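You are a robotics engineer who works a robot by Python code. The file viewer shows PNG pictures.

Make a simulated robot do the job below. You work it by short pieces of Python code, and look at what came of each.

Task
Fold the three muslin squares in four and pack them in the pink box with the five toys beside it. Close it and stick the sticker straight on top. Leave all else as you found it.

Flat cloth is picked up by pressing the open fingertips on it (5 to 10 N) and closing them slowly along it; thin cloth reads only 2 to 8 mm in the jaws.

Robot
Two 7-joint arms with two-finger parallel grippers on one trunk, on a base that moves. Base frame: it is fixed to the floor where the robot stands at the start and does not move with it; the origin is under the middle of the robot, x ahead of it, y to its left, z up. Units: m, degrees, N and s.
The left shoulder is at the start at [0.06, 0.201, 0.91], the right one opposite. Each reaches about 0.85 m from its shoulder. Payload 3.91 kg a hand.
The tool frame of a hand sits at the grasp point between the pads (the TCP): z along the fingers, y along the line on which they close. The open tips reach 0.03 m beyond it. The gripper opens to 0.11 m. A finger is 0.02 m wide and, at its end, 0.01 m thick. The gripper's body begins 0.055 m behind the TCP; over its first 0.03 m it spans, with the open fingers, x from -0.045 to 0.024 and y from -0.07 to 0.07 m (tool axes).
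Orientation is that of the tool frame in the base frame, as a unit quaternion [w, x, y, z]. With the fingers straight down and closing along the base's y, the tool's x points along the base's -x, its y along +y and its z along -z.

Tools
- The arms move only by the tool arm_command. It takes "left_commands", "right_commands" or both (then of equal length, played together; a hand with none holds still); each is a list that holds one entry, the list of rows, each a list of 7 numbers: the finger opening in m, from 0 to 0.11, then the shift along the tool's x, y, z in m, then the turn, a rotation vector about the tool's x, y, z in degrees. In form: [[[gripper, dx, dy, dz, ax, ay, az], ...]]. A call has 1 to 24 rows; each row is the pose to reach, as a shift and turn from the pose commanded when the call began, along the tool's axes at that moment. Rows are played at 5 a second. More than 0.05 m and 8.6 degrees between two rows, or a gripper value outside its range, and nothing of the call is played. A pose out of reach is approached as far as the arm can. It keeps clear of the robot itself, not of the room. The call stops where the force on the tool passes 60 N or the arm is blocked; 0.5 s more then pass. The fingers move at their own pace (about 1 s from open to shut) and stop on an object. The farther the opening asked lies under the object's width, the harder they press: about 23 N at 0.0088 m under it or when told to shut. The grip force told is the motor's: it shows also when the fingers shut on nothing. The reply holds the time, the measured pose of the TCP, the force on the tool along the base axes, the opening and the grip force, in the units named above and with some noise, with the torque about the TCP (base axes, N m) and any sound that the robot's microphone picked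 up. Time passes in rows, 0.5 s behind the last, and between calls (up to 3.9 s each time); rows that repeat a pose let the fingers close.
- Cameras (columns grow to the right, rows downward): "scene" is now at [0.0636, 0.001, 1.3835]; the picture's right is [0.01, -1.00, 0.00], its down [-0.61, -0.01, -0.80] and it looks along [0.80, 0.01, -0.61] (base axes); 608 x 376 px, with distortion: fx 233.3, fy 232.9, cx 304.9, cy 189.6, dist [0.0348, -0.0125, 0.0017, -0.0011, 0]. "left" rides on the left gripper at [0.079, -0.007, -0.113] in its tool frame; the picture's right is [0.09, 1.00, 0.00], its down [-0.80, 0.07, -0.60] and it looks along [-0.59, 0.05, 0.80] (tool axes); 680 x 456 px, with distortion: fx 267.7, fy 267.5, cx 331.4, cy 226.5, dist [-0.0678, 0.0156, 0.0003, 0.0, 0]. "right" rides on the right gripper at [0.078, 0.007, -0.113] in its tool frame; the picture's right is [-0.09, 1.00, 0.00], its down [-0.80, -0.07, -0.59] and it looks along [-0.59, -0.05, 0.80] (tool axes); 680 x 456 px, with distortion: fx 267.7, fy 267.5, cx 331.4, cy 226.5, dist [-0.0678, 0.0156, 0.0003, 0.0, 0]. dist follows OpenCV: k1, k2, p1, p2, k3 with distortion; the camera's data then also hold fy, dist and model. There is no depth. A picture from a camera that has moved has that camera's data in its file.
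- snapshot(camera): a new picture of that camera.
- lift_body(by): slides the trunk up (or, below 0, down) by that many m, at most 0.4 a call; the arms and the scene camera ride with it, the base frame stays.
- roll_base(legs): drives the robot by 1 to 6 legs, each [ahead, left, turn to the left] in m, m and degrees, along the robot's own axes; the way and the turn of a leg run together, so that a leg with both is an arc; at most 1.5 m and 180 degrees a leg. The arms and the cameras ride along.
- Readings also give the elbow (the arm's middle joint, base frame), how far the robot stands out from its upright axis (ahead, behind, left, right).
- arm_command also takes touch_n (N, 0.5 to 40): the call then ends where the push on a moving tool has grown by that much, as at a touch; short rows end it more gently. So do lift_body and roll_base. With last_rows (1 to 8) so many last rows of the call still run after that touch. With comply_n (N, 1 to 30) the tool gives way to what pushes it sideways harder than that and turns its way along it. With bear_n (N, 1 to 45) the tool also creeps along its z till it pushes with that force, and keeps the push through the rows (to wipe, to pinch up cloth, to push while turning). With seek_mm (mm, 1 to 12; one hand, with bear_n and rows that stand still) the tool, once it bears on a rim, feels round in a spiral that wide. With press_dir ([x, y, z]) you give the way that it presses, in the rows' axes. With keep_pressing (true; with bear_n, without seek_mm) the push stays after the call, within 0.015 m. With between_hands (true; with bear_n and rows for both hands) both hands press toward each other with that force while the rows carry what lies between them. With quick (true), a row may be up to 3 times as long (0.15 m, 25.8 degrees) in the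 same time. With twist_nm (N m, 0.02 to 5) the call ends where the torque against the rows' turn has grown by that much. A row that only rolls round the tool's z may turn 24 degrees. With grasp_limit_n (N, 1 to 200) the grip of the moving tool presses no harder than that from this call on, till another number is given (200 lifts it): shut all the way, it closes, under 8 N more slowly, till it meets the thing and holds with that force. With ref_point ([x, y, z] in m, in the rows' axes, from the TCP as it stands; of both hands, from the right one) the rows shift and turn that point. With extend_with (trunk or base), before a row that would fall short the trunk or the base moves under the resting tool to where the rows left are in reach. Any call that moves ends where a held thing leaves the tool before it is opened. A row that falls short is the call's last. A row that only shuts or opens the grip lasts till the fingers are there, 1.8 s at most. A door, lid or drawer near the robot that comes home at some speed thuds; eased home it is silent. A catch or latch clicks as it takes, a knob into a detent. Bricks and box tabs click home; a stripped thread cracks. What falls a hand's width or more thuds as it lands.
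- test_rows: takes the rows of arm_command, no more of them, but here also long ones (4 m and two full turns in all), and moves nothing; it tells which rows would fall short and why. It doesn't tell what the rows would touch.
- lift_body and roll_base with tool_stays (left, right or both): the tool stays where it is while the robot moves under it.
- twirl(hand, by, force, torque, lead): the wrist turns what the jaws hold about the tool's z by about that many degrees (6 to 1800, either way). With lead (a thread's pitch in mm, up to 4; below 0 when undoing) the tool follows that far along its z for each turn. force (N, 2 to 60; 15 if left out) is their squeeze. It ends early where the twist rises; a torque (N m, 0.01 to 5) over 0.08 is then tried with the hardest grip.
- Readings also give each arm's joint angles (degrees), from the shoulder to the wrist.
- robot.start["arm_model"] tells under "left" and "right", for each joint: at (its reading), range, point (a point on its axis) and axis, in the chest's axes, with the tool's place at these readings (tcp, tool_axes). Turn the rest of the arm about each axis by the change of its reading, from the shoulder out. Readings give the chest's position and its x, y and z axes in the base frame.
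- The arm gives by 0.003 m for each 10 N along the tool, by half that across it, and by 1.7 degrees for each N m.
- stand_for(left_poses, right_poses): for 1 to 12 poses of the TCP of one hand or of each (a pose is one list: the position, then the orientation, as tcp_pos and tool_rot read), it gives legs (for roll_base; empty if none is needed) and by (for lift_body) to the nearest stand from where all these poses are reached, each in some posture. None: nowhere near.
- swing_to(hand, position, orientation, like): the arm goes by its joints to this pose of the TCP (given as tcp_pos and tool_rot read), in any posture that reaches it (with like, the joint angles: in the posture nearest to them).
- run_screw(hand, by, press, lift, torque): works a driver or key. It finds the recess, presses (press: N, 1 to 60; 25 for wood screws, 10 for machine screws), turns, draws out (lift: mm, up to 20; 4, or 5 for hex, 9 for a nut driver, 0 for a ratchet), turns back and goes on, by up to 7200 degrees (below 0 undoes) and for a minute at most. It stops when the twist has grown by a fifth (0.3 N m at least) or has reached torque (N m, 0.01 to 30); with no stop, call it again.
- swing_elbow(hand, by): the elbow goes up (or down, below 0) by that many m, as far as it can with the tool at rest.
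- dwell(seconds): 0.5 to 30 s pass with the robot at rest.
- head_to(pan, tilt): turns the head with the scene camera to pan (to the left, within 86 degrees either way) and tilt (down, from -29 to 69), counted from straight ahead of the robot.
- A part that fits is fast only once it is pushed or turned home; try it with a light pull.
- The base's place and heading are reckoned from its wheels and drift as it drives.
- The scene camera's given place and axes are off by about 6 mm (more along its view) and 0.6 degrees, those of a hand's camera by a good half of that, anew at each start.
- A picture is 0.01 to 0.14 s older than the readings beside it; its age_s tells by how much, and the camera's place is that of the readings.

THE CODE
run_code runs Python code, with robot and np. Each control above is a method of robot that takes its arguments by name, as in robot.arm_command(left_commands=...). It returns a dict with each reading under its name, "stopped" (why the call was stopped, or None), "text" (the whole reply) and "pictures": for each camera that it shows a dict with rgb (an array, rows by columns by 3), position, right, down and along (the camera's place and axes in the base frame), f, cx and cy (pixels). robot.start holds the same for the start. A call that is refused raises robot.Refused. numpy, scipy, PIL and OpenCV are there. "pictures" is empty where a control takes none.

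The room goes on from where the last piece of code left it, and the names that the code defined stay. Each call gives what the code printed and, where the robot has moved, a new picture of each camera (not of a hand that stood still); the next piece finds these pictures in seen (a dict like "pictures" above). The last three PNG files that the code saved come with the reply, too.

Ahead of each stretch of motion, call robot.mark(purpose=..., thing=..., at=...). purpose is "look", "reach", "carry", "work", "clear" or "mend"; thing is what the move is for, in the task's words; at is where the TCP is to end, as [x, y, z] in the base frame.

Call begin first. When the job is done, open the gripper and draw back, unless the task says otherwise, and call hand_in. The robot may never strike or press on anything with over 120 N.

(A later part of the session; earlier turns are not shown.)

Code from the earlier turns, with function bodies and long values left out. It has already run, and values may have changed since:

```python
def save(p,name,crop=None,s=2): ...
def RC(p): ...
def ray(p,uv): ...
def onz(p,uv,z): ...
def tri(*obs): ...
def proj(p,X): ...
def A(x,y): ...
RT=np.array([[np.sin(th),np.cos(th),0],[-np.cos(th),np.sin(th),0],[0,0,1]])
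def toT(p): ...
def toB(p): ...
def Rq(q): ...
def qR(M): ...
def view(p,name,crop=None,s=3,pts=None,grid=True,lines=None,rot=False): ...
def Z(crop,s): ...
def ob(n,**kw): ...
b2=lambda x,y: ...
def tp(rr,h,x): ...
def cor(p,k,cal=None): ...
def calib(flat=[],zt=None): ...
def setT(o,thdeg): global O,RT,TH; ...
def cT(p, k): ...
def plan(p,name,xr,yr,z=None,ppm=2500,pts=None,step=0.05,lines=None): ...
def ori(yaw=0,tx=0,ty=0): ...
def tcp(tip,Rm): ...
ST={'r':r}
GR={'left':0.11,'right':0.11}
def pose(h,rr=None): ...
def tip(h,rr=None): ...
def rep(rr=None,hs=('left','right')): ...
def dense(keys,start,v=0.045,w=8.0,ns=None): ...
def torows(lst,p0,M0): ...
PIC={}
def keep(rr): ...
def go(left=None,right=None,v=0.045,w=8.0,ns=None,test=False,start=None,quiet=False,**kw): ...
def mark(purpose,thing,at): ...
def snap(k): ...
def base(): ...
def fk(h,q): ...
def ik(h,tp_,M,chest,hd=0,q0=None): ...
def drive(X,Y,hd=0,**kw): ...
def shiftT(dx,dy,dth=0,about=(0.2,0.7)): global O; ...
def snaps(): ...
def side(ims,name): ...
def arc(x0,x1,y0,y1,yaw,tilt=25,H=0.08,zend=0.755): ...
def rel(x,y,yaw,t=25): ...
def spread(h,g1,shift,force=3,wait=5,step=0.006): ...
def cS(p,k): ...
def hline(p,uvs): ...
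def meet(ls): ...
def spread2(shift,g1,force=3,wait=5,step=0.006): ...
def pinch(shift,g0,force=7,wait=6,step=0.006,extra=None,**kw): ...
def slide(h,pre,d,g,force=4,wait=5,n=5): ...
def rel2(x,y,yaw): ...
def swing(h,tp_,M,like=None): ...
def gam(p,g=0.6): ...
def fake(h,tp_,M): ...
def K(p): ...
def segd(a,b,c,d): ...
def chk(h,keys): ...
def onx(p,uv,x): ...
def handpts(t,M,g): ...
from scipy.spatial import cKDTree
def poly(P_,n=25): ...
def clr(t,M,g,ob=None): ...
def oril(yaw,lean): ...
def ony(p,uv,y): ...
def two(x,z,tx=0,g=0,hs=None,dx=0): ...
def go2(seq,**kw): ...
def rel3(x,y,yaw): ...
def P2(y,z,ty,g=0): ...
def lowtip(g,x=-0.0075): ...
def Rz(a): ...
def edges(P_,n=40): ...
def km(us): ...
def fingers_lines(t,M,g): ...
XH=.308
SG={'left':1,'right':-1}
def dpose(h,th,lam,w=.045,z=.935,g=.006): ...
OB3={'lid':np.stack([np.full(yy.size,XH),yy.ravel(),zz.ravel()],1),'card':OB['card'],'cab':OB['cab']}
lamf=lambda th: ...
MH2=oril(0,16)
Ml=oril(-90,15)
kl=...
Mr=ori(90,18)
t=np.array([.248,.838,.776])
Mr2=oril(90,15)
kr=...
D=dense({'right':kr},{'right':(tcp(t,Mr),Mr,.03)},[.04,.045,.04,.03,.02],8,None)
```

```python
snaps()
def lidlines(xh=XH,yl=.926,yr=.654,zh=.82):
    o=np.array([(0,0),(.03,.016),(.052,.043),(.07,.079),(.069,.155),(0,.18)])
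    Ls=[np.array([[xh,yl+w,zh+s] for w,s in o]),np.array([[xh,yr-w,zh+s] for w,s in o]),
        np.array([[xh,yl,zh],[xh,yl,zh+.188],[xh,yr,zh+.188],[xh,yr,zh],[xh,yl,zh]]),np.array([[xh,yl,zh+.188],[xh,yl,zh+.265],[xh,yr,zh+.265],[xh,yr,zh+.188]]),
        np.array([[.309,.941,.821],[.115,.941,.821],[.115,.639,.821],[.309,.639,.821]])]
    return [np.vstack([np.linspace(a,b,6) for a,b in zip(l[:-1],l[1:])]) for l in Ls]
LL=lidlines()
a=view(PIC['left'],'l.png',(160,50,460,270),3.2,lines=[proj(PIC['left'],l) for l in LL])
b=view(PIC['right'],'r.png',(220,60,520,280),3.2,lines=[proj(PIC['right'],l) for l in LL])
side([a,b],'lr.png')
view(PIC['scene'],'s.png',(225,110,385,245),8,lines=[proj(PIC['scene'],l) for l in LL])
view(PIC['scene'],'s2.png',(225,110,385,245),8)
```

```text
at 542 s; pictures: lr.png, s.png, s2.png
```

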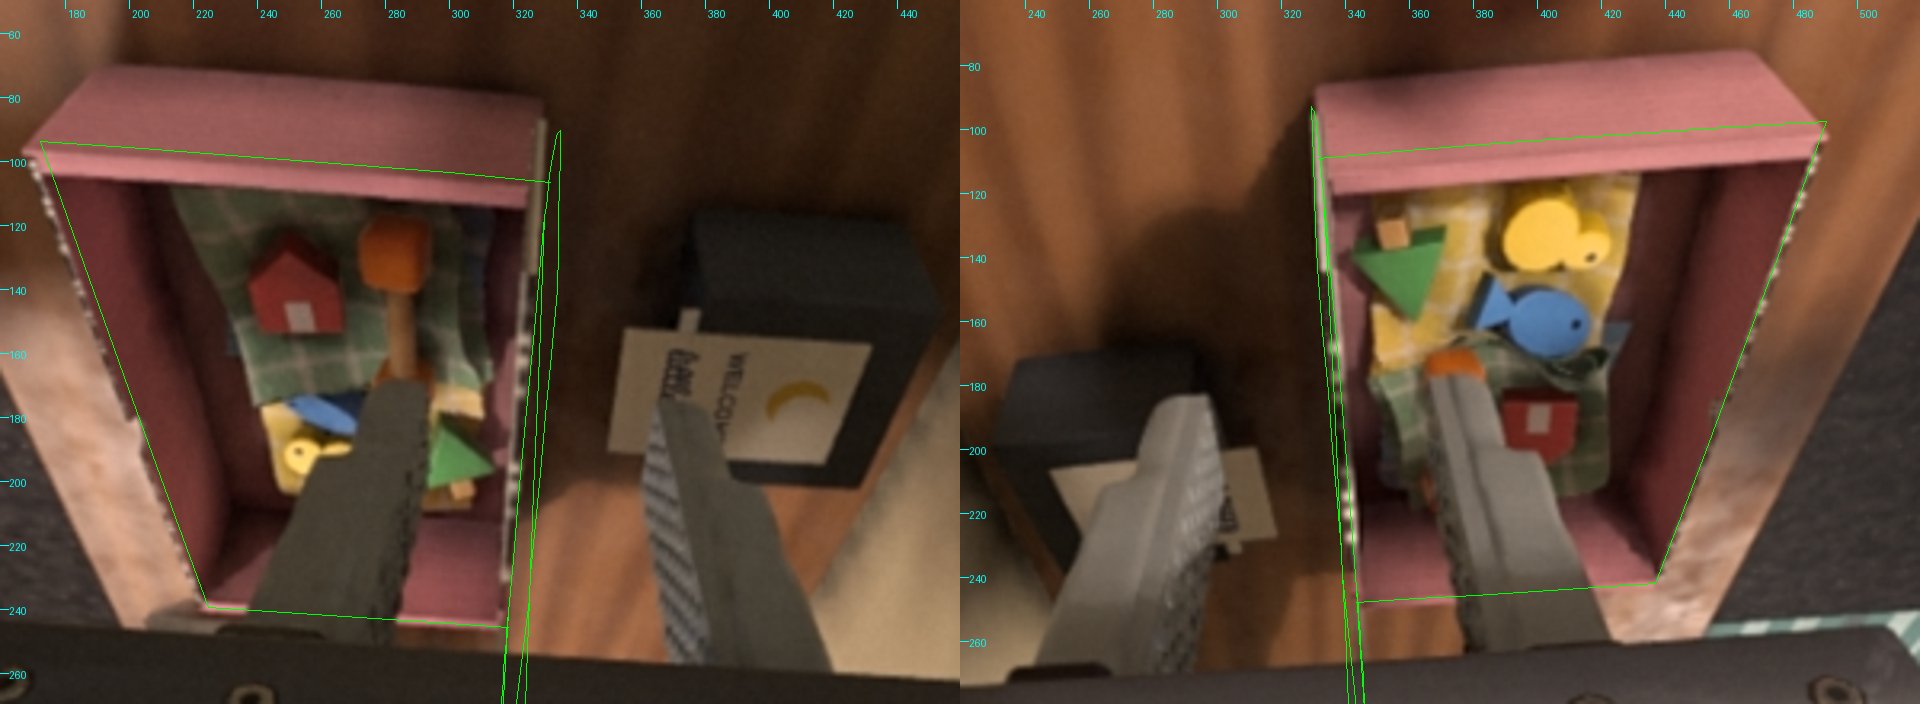

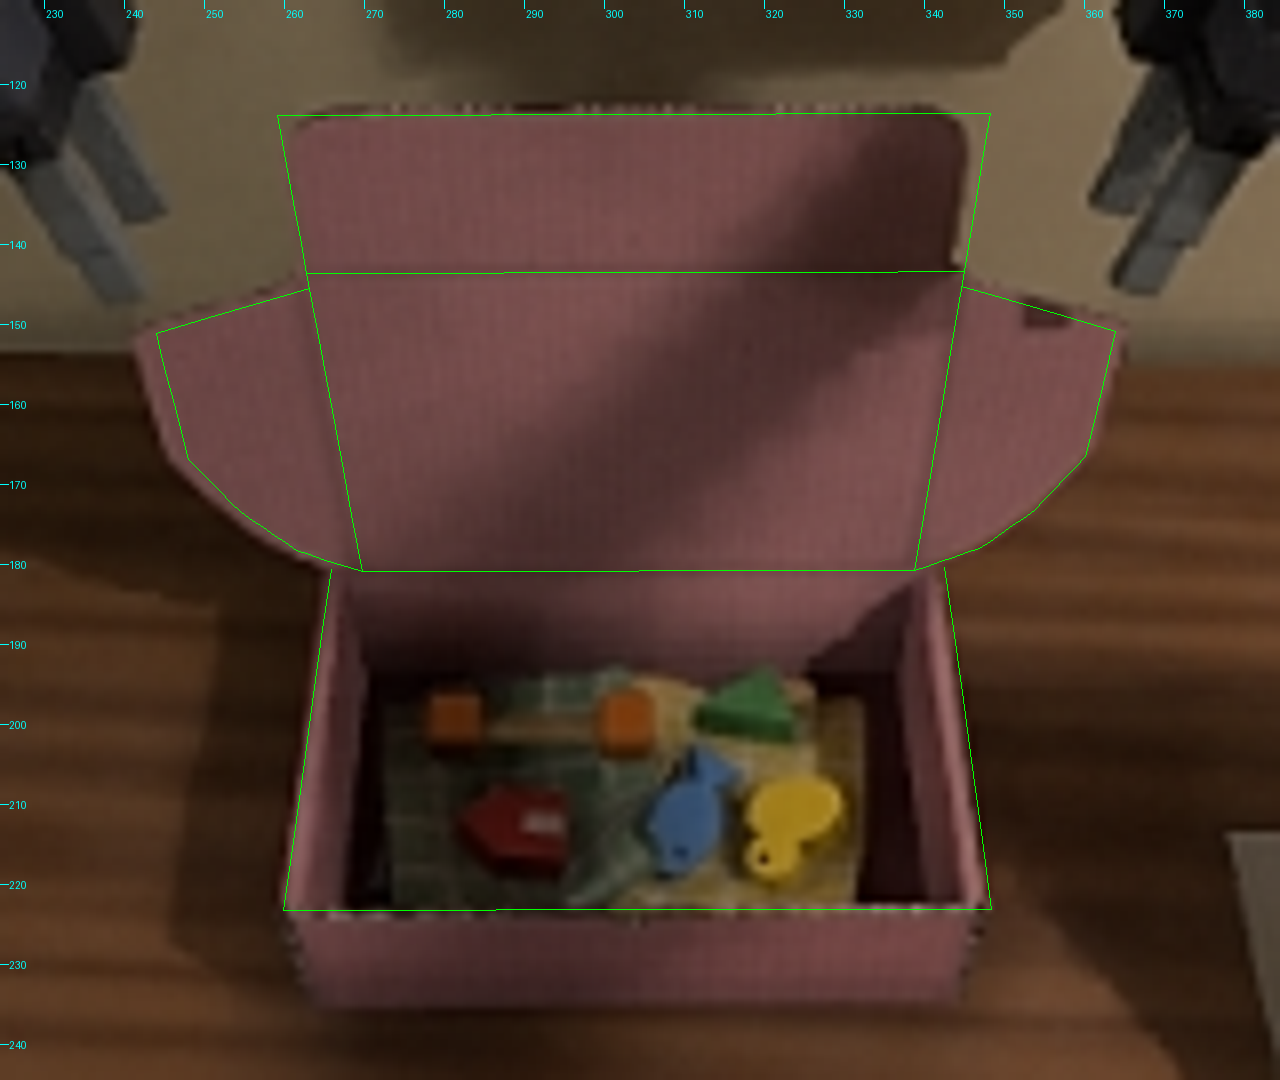

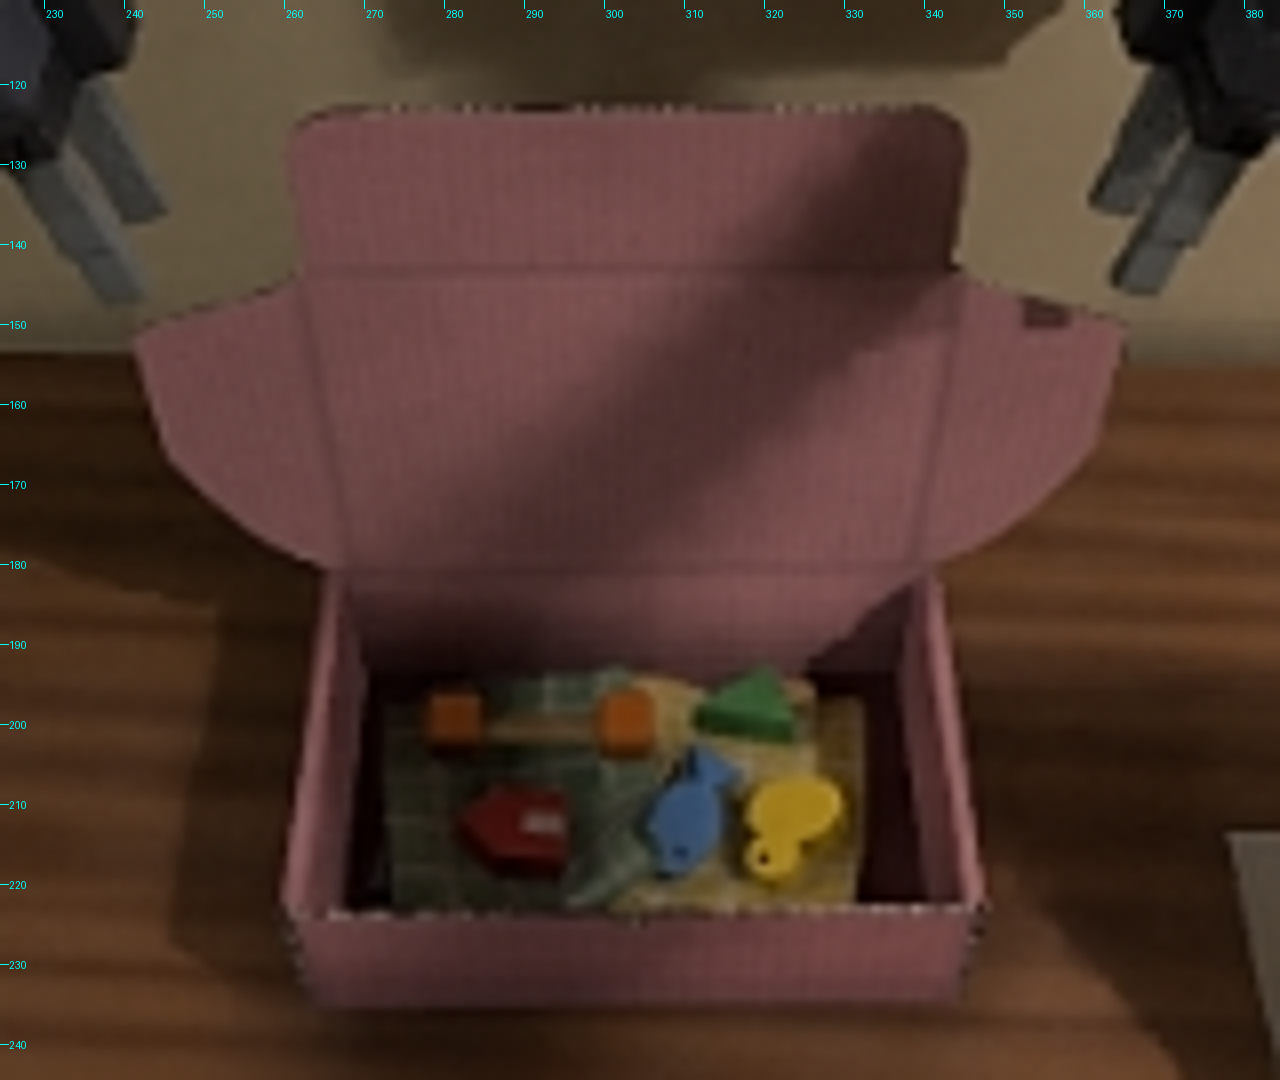

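```python
L_,R_,S_=PIC['left'],PIC['right'],PIC['scene']
print('left flap',tri((L_,(326,135)),(S_,(241.3,151.5))),ony(L_,(328.7,87),.998),ony(L_,(326,135),.997))
print('right flap',tri((R_,(333.5,144)),(S_,(365.3,150))),ony(R_,(331,95),.583),ony(R_,(333.5,144),.584))
print('front corners',tri((L_,(168,99)),(S_,(260,223.5))),tri((R_,(489,101)),(S_,(347.5,222))))
print('left-cam rim',[onz(L_,u,.82).round(4) for u in[(167,97),(240,103),(325,109),(175,104),(324,114),(224,240),(316,246)]])
print('right-cam rim',[onz(R_,u,.82).round(4) for u in[(490,101),(410,107),(336,114),(483,109),(337,120),(437,242),(345,249)]])
print('creases',[onx(S_,u,.306).round(4) for u in[(262,146),(268,179),(343.5,146),(339.3,179),(300,143),(300,123),(300,180.7)]])
```

```text
left flap (array([0.302 , 1.0019, 0.9796]), [0.0005, 0.0005]) [0.3024 0.998  0.8985] [0.3024 0.997  0.9727]
right flap (array([0.3062, 0.582 , 0.9807]), [0.0001, 0.0001]) [0.3066 0.583  0.9056] [0.3064 0.584  0.978 ]
front corners (array([0.1111, 0.9384, 0.8276]), [0.0009, 0.0009]) (array([0.1172, 0.6421, 0.8244]), [0.0005, 0.0005])
left-cam rim [array([0.1066, 0.936 , 0.82  ]), array([0.1963, 0.9348, 0.82  ]), array([0.3012, 0.9364, 0.82  ]), array([0.1136, 0.9275, 0.82  ]), array([0.3004, 0.9296, 0.82  ]), array([0.1121, 0.6344, 0.82  ]), array([0.3041, 0.6352, 0.82  ])]
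right-cam rim [array([0.1131, 0.6441, 0.82  ]), array([0.2122, 0.6451, 0.82  ]), array([0.304 , 0.6465, 0.82  ]), array([0.1185, 0.6542, 0.82  ]), array([0.3033, 0.6548, 0.82  ]), array([0.1139, 0.9436, 0.82  ]), array([0.3059, 0.947 , 0.82  ])]
creases [array([0.306 , 0.9298, 0.9997]), array([0.306 , 0.9309, 0.834 ]), array([0.306 , 0.6581, 0.9988]), array([0.306 , 0.6537, 0.8329]), array([0.306 , 0.803 , 1.0122]), array([0.306 , 0.8014, 1.0895]), array([0.306 , 0.8068, 0.8235])]
at 542 s; pictures: none, as the robot has not moved
```

```python
XHh={'left':.3028,'right':.3062}; YC={'left':.928,'right':.653}
def dpose(h,th,lam=None,w=.045,z=.94,g=.006):
    s=SG[h]; a=np.radians(th); lam=lamf(th) if lam is None else lam
    t=np.array([XHh[h]-w*np.sin(a),YC[h]+s*w*np.cos(a),z])
    return (t,oril(s*(-90+th)+.7,lam),g)
lamf=lambda th:float(np.interp(th,[0,78,122,135],[15,15,32,38]))
thL=np.concatenate([np.linspace(0,90,15)[1:],np.linspace(90,122,6)[1:],np.linspace(122,88,6)[1:],[88,88,88,89,90,91,92,93]])
thR=np.concatenate([np.linspace(0,80,15)[1:],np.linspace(80,85,6)[1:],np.linspace(85,102,6)[1:],[109,116,122,116,110,104,98,93]])
FL=[dpose('left',a) for a in thL]; FR=[dpose('right',a) for a in thR]
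yy,zz=np.meshgrid(np.linspace(.654,.926,70),np.linspace(.82,1.089,70))
OB3['lid']=np.stack([np.full(yy.size,.3045),yy.ravel(),zz.ravel()],1)
print([round(float(cKDTree(handpts(*a)).query(handpts(*b))[0].min()),3) for a,b in zip(FL,FR)][12:])
print(min(clr(*a,OB3)[0]['lid'] for a in FL),min(clr(*a,OB3)[0]['lid'] for a in FR),min(clr(*a,OB3)[0]['card'] for a in FR))
st={h:(tcp(*dpose(h,0)[:2]),dpose(h,0)[1],.006) for h in SG}
mark('reach','dust flaps of the box lid',tcp(*dpose('left',0)[:2]))
rr=go(left=[dpose('left',0,g=.026),dpose('left',0,g=.006),dpose('left',0,g=.006)],right=[dpose('right',0,g=.026),dpose('right',0,g=.006),dpose('right',0,g=.006)],v=.025,ns=[4,2,1],grasp_limit_n=10)
D=go(left=FL,right=FR,w=8.4,test=True)
```

```text
[0.14, 0.131, 0.125, 0.111, 0.094, 0.078, 0.062, 0.072, 0.08, 0.087, 0.095, 0.102, 0.086, 0.071, 0.058, 0.069, 0.08, 0.091, 0.103, 0.112]
0.008 0.006 0.039
left tip [0.3027 0.9725 0.9399] z [ 0.   -0.27 -0.96] y [ 1.    0.01 -0.  ] F [ 0.2 -0.2 -0.2] w 0.0098 gf 0.0 elb [-0.   1.1  1.2] q [ 13  59  31  46 -32  81 -79]
right tip [0.3066 0.6067 0.9395] z [-0.    0.25 -0.97] y [-1.   -0.01 -0.  ] F [ 0.   0.  -0.7] w 0.0074 gf 0.0 elb [-0.    0.49  1.21] q [  6  59  18  43 -21  80 -83]
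t 546.6 stopped None ["left joints allow a turn about the tool's z of: [100.0, -270.0]", "right joints allow a turn about the tool's z of: [270.0, -90.0]"]
32 rows: every row is in reach
at 547 s; pictures: scene, right, left
```

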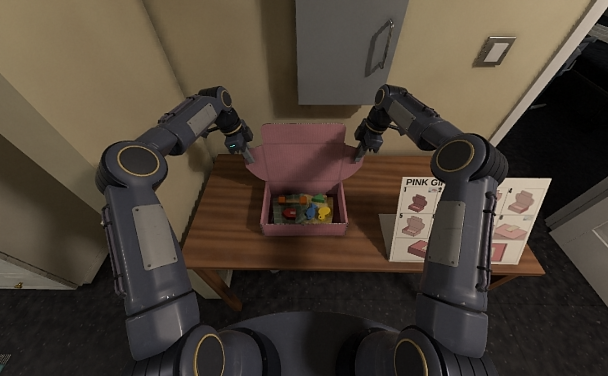

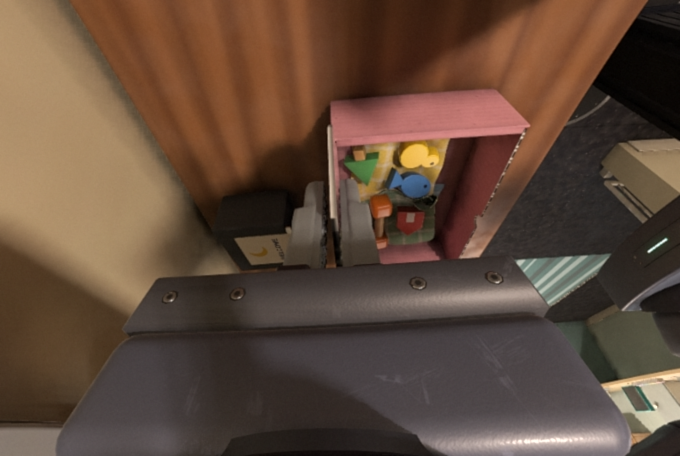

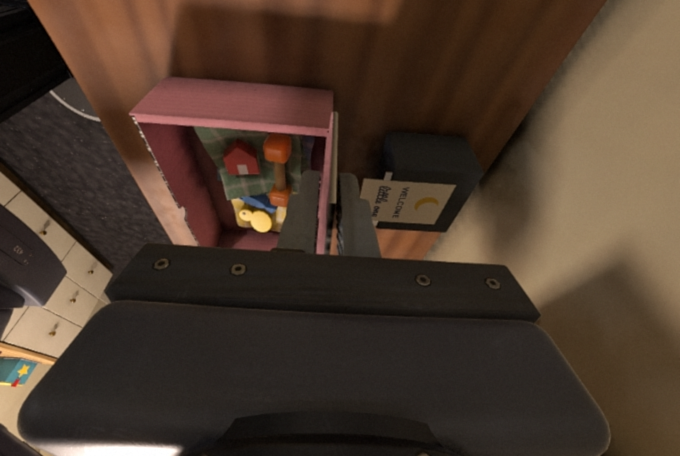

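```python
mark('work','dust flaps of the box lid',tcp(*FL[13][:2]))
rr=go(left=FL[:14],right=FR[:14],w=8.4)
print(rr['left_ft_torque'] if 'left_ft_torque' in rr else [k for k in rr])
print(rr['right_ft_torque'])
```

```text
left tip [0.2575 0.9287 0.94  ] z [ 0.34  0.01 -0.94] y [-0.02  1.    0.  ] F [1.2 3.2 0.6] w 0.0065 gf 1.9 elb [-0.07  1.04  1.32] q [ -9  40   2  86 -37  43  33]
right tip [0.2611 0.6453 0.9399] z [ 0.27  0.06 -0.96] y [-0.19  0.98  0.  ] F [-1.  -2.  -1.4] w 0.0065 gf 1.4 elb [-0.07  0.55  1.31] q [-14  43  -6  80 -20  46   9]
t 549.9 stopped None ["left joints allow a turn about the tool's z of: [220.0, -200.0]", "right joints allow a turn about the tool's z of: [210.0, -200.0]"]
['stopped', 'text', 'clock', 'left_tcp_pos', 'left_tool_rot', 'left_ft_force', 'left_torque', 'left_grip_width', 'left_grasp_force', 'left_joint angles', 'left_elbow', 'right_tcp_pos', 'right_tool_rot', 'right_ft_force', 'right_torque', 'right_grip_width', 'right_grasp_force', 'right_joint angles', 'right_elbow', "left joints allow a turn about the tool's z of", "right joints allow a turn about the tool's z of", 'trunk travel left (down, up)', 'robot x, y, heading', 'stands out', 'chest position', 'chest axes', 'head pan, tilt', 'pictures']
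Traceback (most recent call last):
  File "code185", line 4, in <module>
    print(rr['right_ft_torque'])
          ~~^^^^^^^^^^^^^^^^^^^
KeyError: 'right_ft_torque'
at 550 s; pictures: scene, right, left
```

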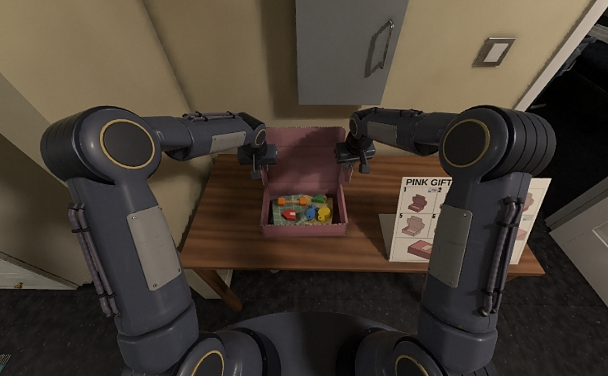

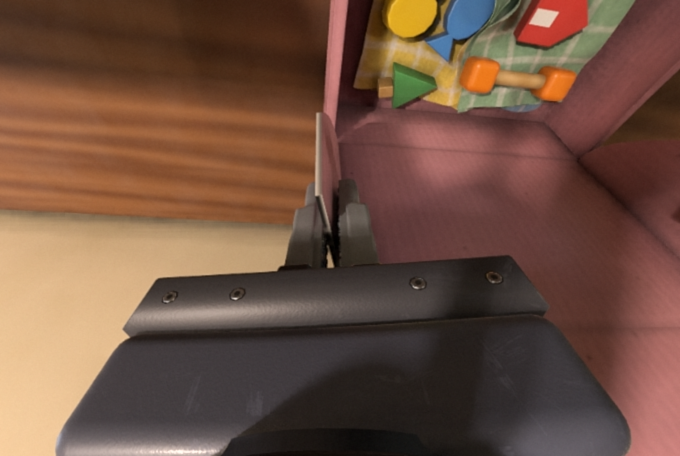

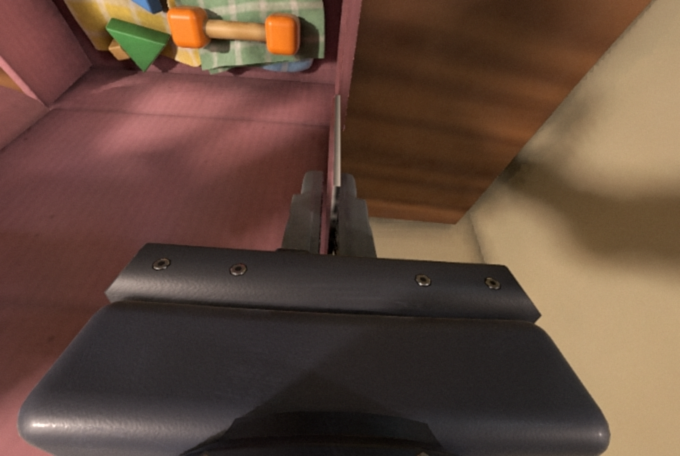

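```python
snaps(); L_,R_,S_=PIC['left'],PIC['right'],PIC['scene']
print(np.array(ST['r']['left_torque'])@RT,np.array(ST['r']['right_torque'])@RT)
OUT=np.array([(0,0),(.03,.016),(.052,.043),(.07,.079),(.069,.155),(0,.184)])
def boxm(cx=.2075,cy=.7905,yaw=.7,phi=90,tl=0,tr=0,al=0,zh=.823):
    "wire model: centre, yaw, lid angle above level, dust folds, tuck fold"
    Rw=Rz(yaw); c=np.array([cx,cy,0]); hx=.097; p=np.radians(phi)
    es=np.array([-np.cos(p),0,np.sin(p)]); en=np.array([-np.sin(p),0,-np.cos(p)]); ey=np.array([0,1.,0]); H=np.array([hx,0,zh]); W=.1375; Ln=.188
    Ls=[]
    for s,th in((1,tl),(-1,tr)):
        a=np.radians(th); Ls.append(np.array([H+es*b+ey*s*(W+w*np.cos(a))+en*w*np.sin(a) for w,b in OUT]))
    Ls.append(np.array([H+ey*W,H+ey*W+es*Ln,H-ey*W+es*Ln,H-ey*W,H+ey*W]))
    a=np.radians(al); ef=es*np.cos(a)+en*np.sin(a); C=H+es*Ln
    Ls.append(np.array([C+ey*.133,C+ey*.131+ef*.06,C+ey*.115+ef*.077,C-ey*.115+ef*.077,C-ey*.131+ef*.06,C-ey*.133]))
    Ls.append(np.array([[hx,.148,zh],[-hx,.148,zh],[-hx,-.148,zh],[hx,-.148,zh]]))
    return [np.vstack([np.linspace(a,b,6) for a,b in zip(l[:-1],l[1:])])@Rw.T+c for l in Ls]
def ov(k,name,crop=None,s=1.4,g=None,**kw):
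    p=PIC[k]; Ls=[]
    for l in boxm(**kw):
        c=(l-p['position'])@RC(p).T; ok=(c[:,2]>.02)&(np.hypot(c[:,0],c[:,1])<1.75*c[:,2])
        if ok.sum()>1: Ls.append(proj(p,l[ok]))
    return view(p if g is None else gam(p,g),name,crop,s,lines=Ls)
kw=dict(phi=87,tl=83,tr=70)
side([ov('left','l.png',(0,0,450,300),2.1,**kw),ov('right','r.png',(230,0,680,300),2.1,**kw)],'lr.png')
ov('scene','s.png',(225,110,385,245),7,**kw)
```

```text
[-0.0367  0.0846  0.01  ] [-0.0211 -0.112   0.02  ]
at 550 s; pictures: r.png, lr.png, s.png
```

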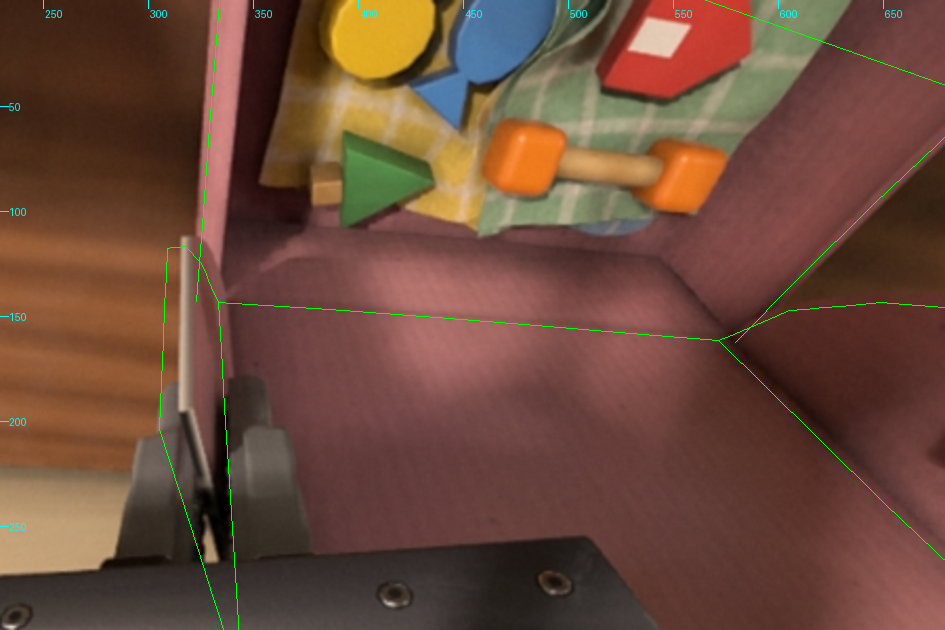

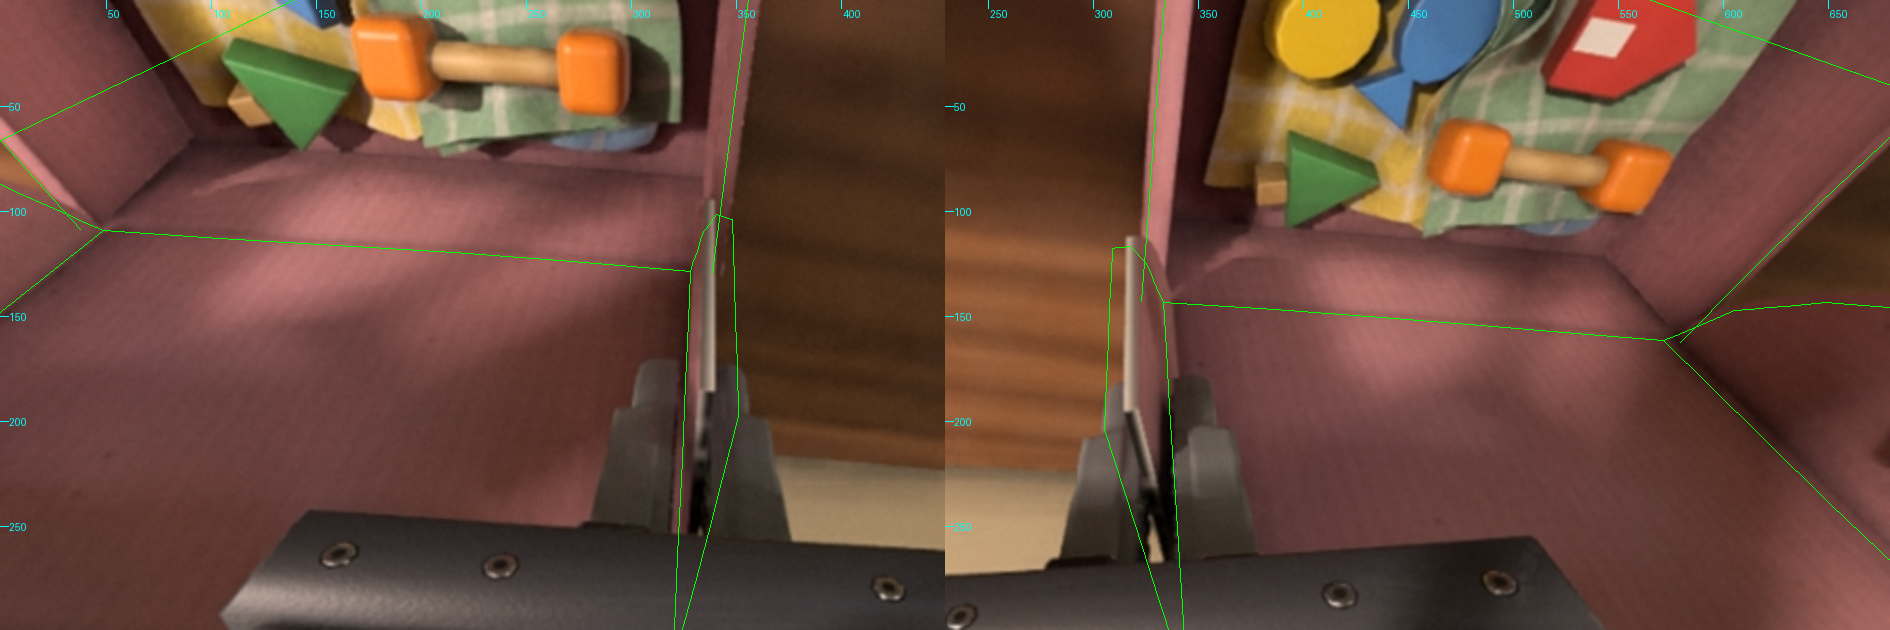

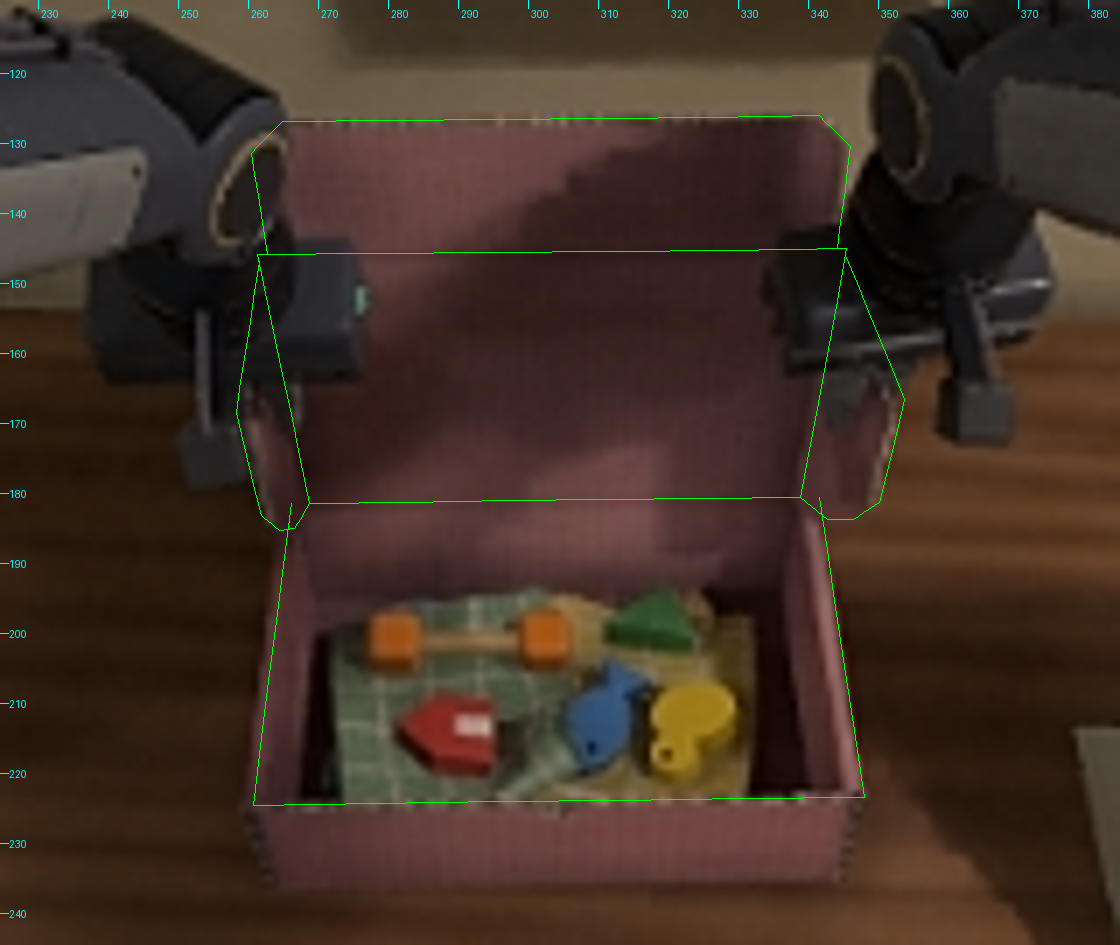

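```python
lamf=lambda th:float(np.interp(th,[0,78,125,135],[15,15,37,40]))
YC={'left':.929,'right':.654}; XHh={'left':.3015,'right':.3045}
thL=np.concatenate([np.linspace(90,126,7)[1:],np.linspace(126,90,7)[1:],[88,88,88,88,89,90,92,93,94]])
thR=np.concatenate([np.linspace(80,85,7)[1:],np.linspace(85,106,7)[1:],[113,120,126,126,120,113,106,100,94]])
FL=[dpose('left',a) for a in thL]; FR=[dpose('right',a) for a in thR]
print(min(round(float(cKDTree(handpts(*a)).query(handpts(*b))[0].min()),3) for a,b in zip(FL,FR)),min(clr(*a,OB3)[0]['lid'] for a in FL),min(clr(*a,OB3)[0]['lid'] for a in FR))
D=go(left=FL,right=FR,w=8.4,test=True)
rr=go(left=FL,right=FR,w=8.4)
```

```text
0.047 0.01 0.009
21 rows: every row is in reach
left tip [0.2565 0.926  0.9397] z [ 0.38  0.03 -0.92] y [-0.07  1.    0.  ] F [0.2 0.9 0.5] w 0.006 gf 0.4 elb [-0.08  1.03  1.32] q [-13  40  -2  88 -38  40  39]
right tip [0.2601 0.6581 0.9396] z [ 0.38 -0.02 -0.92] y [0.06 1.   0.  ] F [-1.2 -1.   0.1] w 0.006 gf 0.3 elb [-0.08  0.58  1.33] q [-24  42 -16  86 -24  37  30]
t 555.2 stopped None ["left joints allow a turn about the tool's z of: [230.0, -200.0]", "right joints allow a turn about the tool's z of: [200.0, -230.0]"]
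at 555 s; pictures: scene, right, left
```

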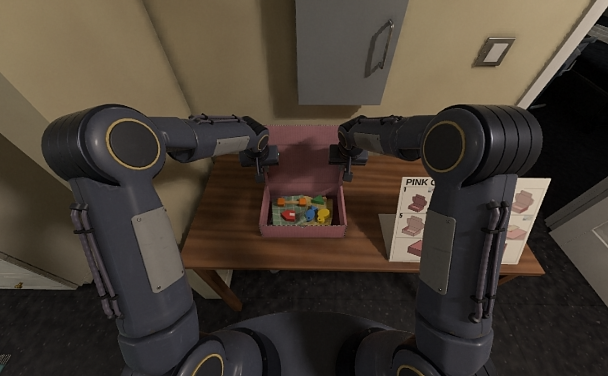

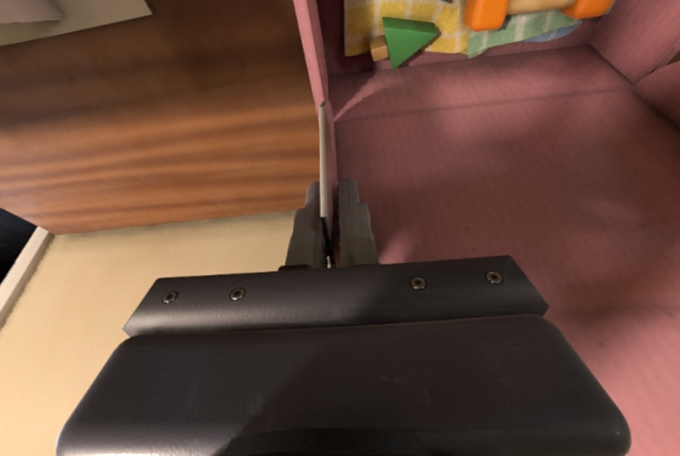

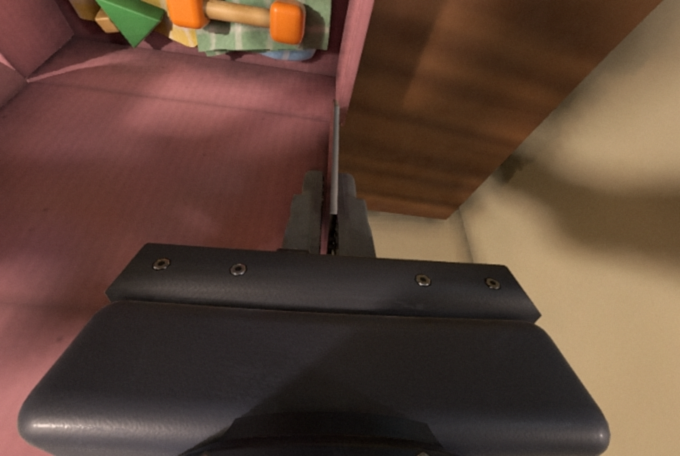

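```python
rr=go(left=[dpose('left',94,g=.036)],right=[dpose('right',94,g=.036)],ns=[2],grasp_limit_n=25)
snaps()
kw=dict(cx=.205,cy=.794,yaw=.7,phi=88,tl=82,tr=82)
side([ov('left','l.png',(0,0,450,300),2.1,**kw),ov('right','r.png',(230,0,680,300),2.1,**kw)],'lr.png')
ov('scene','s.png',(225,110,385,245),7,**kw)
```

```text
left tip [0.2565 0.9265 0.9393] z [ 0.38  0.04 -0.93] y [-0.09  1.    0.  ] F [ 0.4  0.5 -0.4] w 0.036 gf 0.2 elb [-0.08  1.03  1.32] q [-13  40  -2  88 -38  40  40]
right tip [0.2594 0.6573 0.9397] z [ 0.38 -0.03 -0.92] y [ 0.06  1.   -0.01] F [-0.7  0.1 -0.6] w 0.0362 gf 0.5 elb [-0.08  0.58  1.33] q [-25  42 -16  86 -24  37  30]
t 556.4 stopped None ["left joints allow a turn about the tool's z of: [230.0, -200.0]", "right joints allow a turn about the tool's z of: [200.0, -230.0]"]
at 556 s; pictures: scene, right, left, r.png, lr.png, s.png
```

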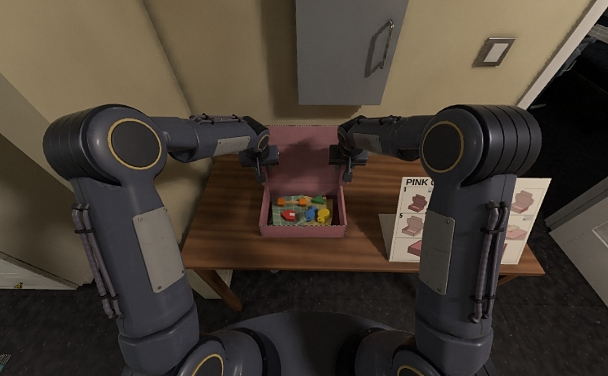

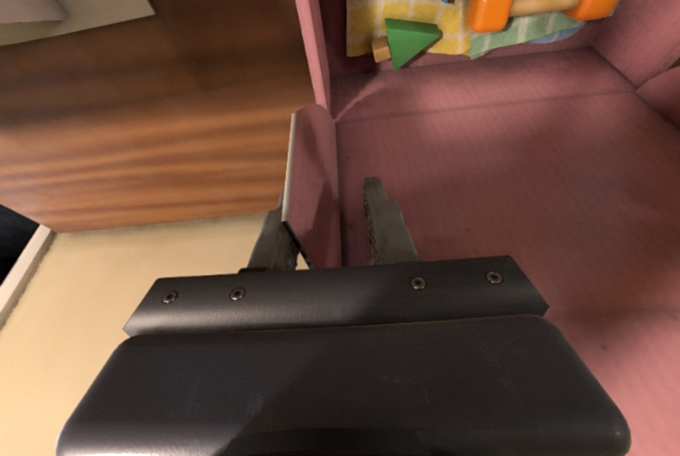

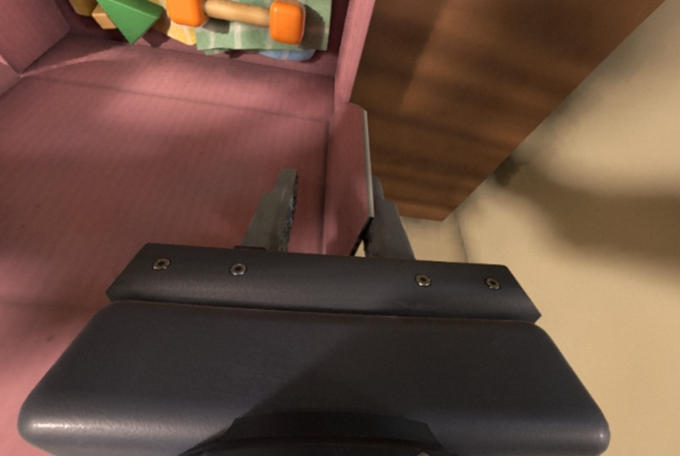

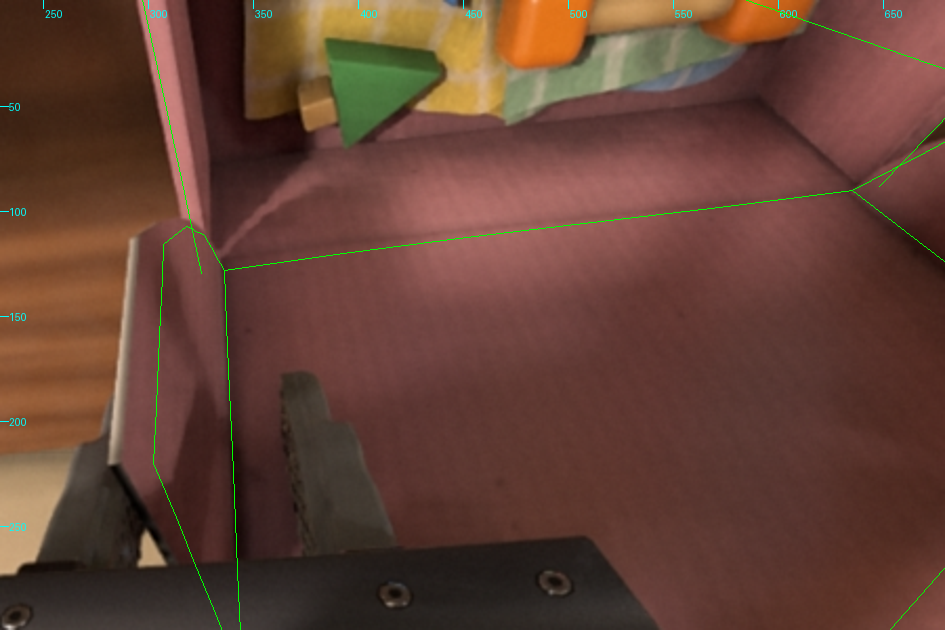

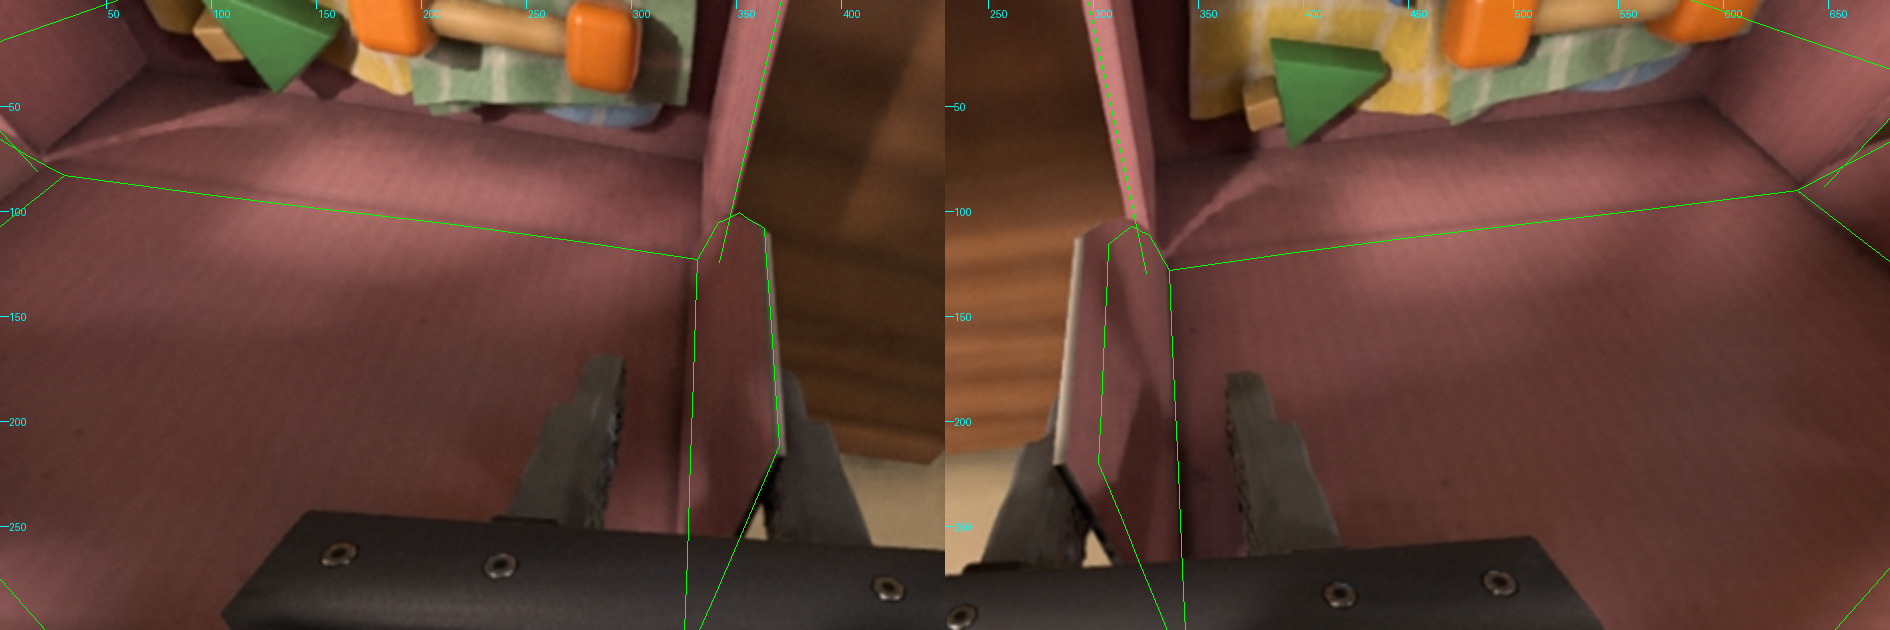

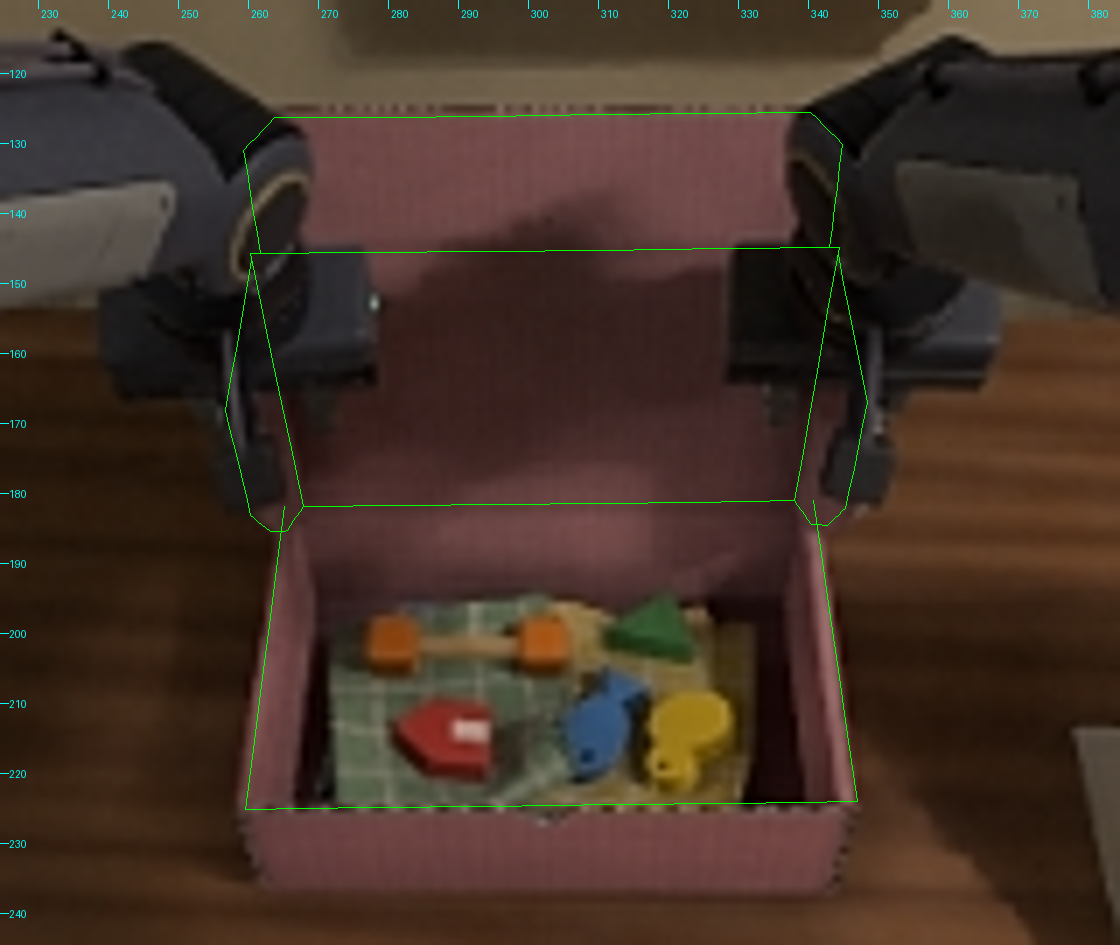

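```python
def sh(k,dy): return (k[0]+[0,dy,0],k[1],k[2])
a,b=dpose('left',94),dpose('right',94)
mark('carry','pink box',tcp(*sh(a,.091)[:2]))
rr=go(left=[a,sh(a,.091)],right=[b,sh(b,.091)],ns=[3,8])
snaps()
kw=dict(cx=.205,cy=.884,yaw=.7,phi=88,tl=88,tr=94)
side([ov('left','l.png',(0,0,450,300),2.1,**kw),ov('right','r.png',(230,0,680,300),2.1,**kw)],'lr.png')
ov('scene','s.png',(190,110,370,245),6,**kw)
```

```text
left tip [0.2571 1.0165 0.9397] z [ 0.38  0.03 -0.92] y [-0.08  1.   -0.  ] F [1.  0.6 0.3] w 0.0058 gf 0.5 elb [-0.09  1.07  1.32] q [ -1  35   0  89 -35  37  26]
right tip [0.2598 0.7474 0.9412] z [ 0.39 -0.02 -0.92] y [0.06 1.   0.  ] F [-0.9 -0.9 -0.4] w 0.0067 gf 0.4 elb [-0.08  0.64  1.32] q [-34  49 -17  80 -23  40  39]
t 560.3 stopped None ["left joints allow a turn about the tool's z of: [220.0, -210.0]", "right joints allow a turn about the tool's z of: [180.0, -230.0]"]
at 560 s; pictures: scene, right, left, r.png, lr.png, s.png
```

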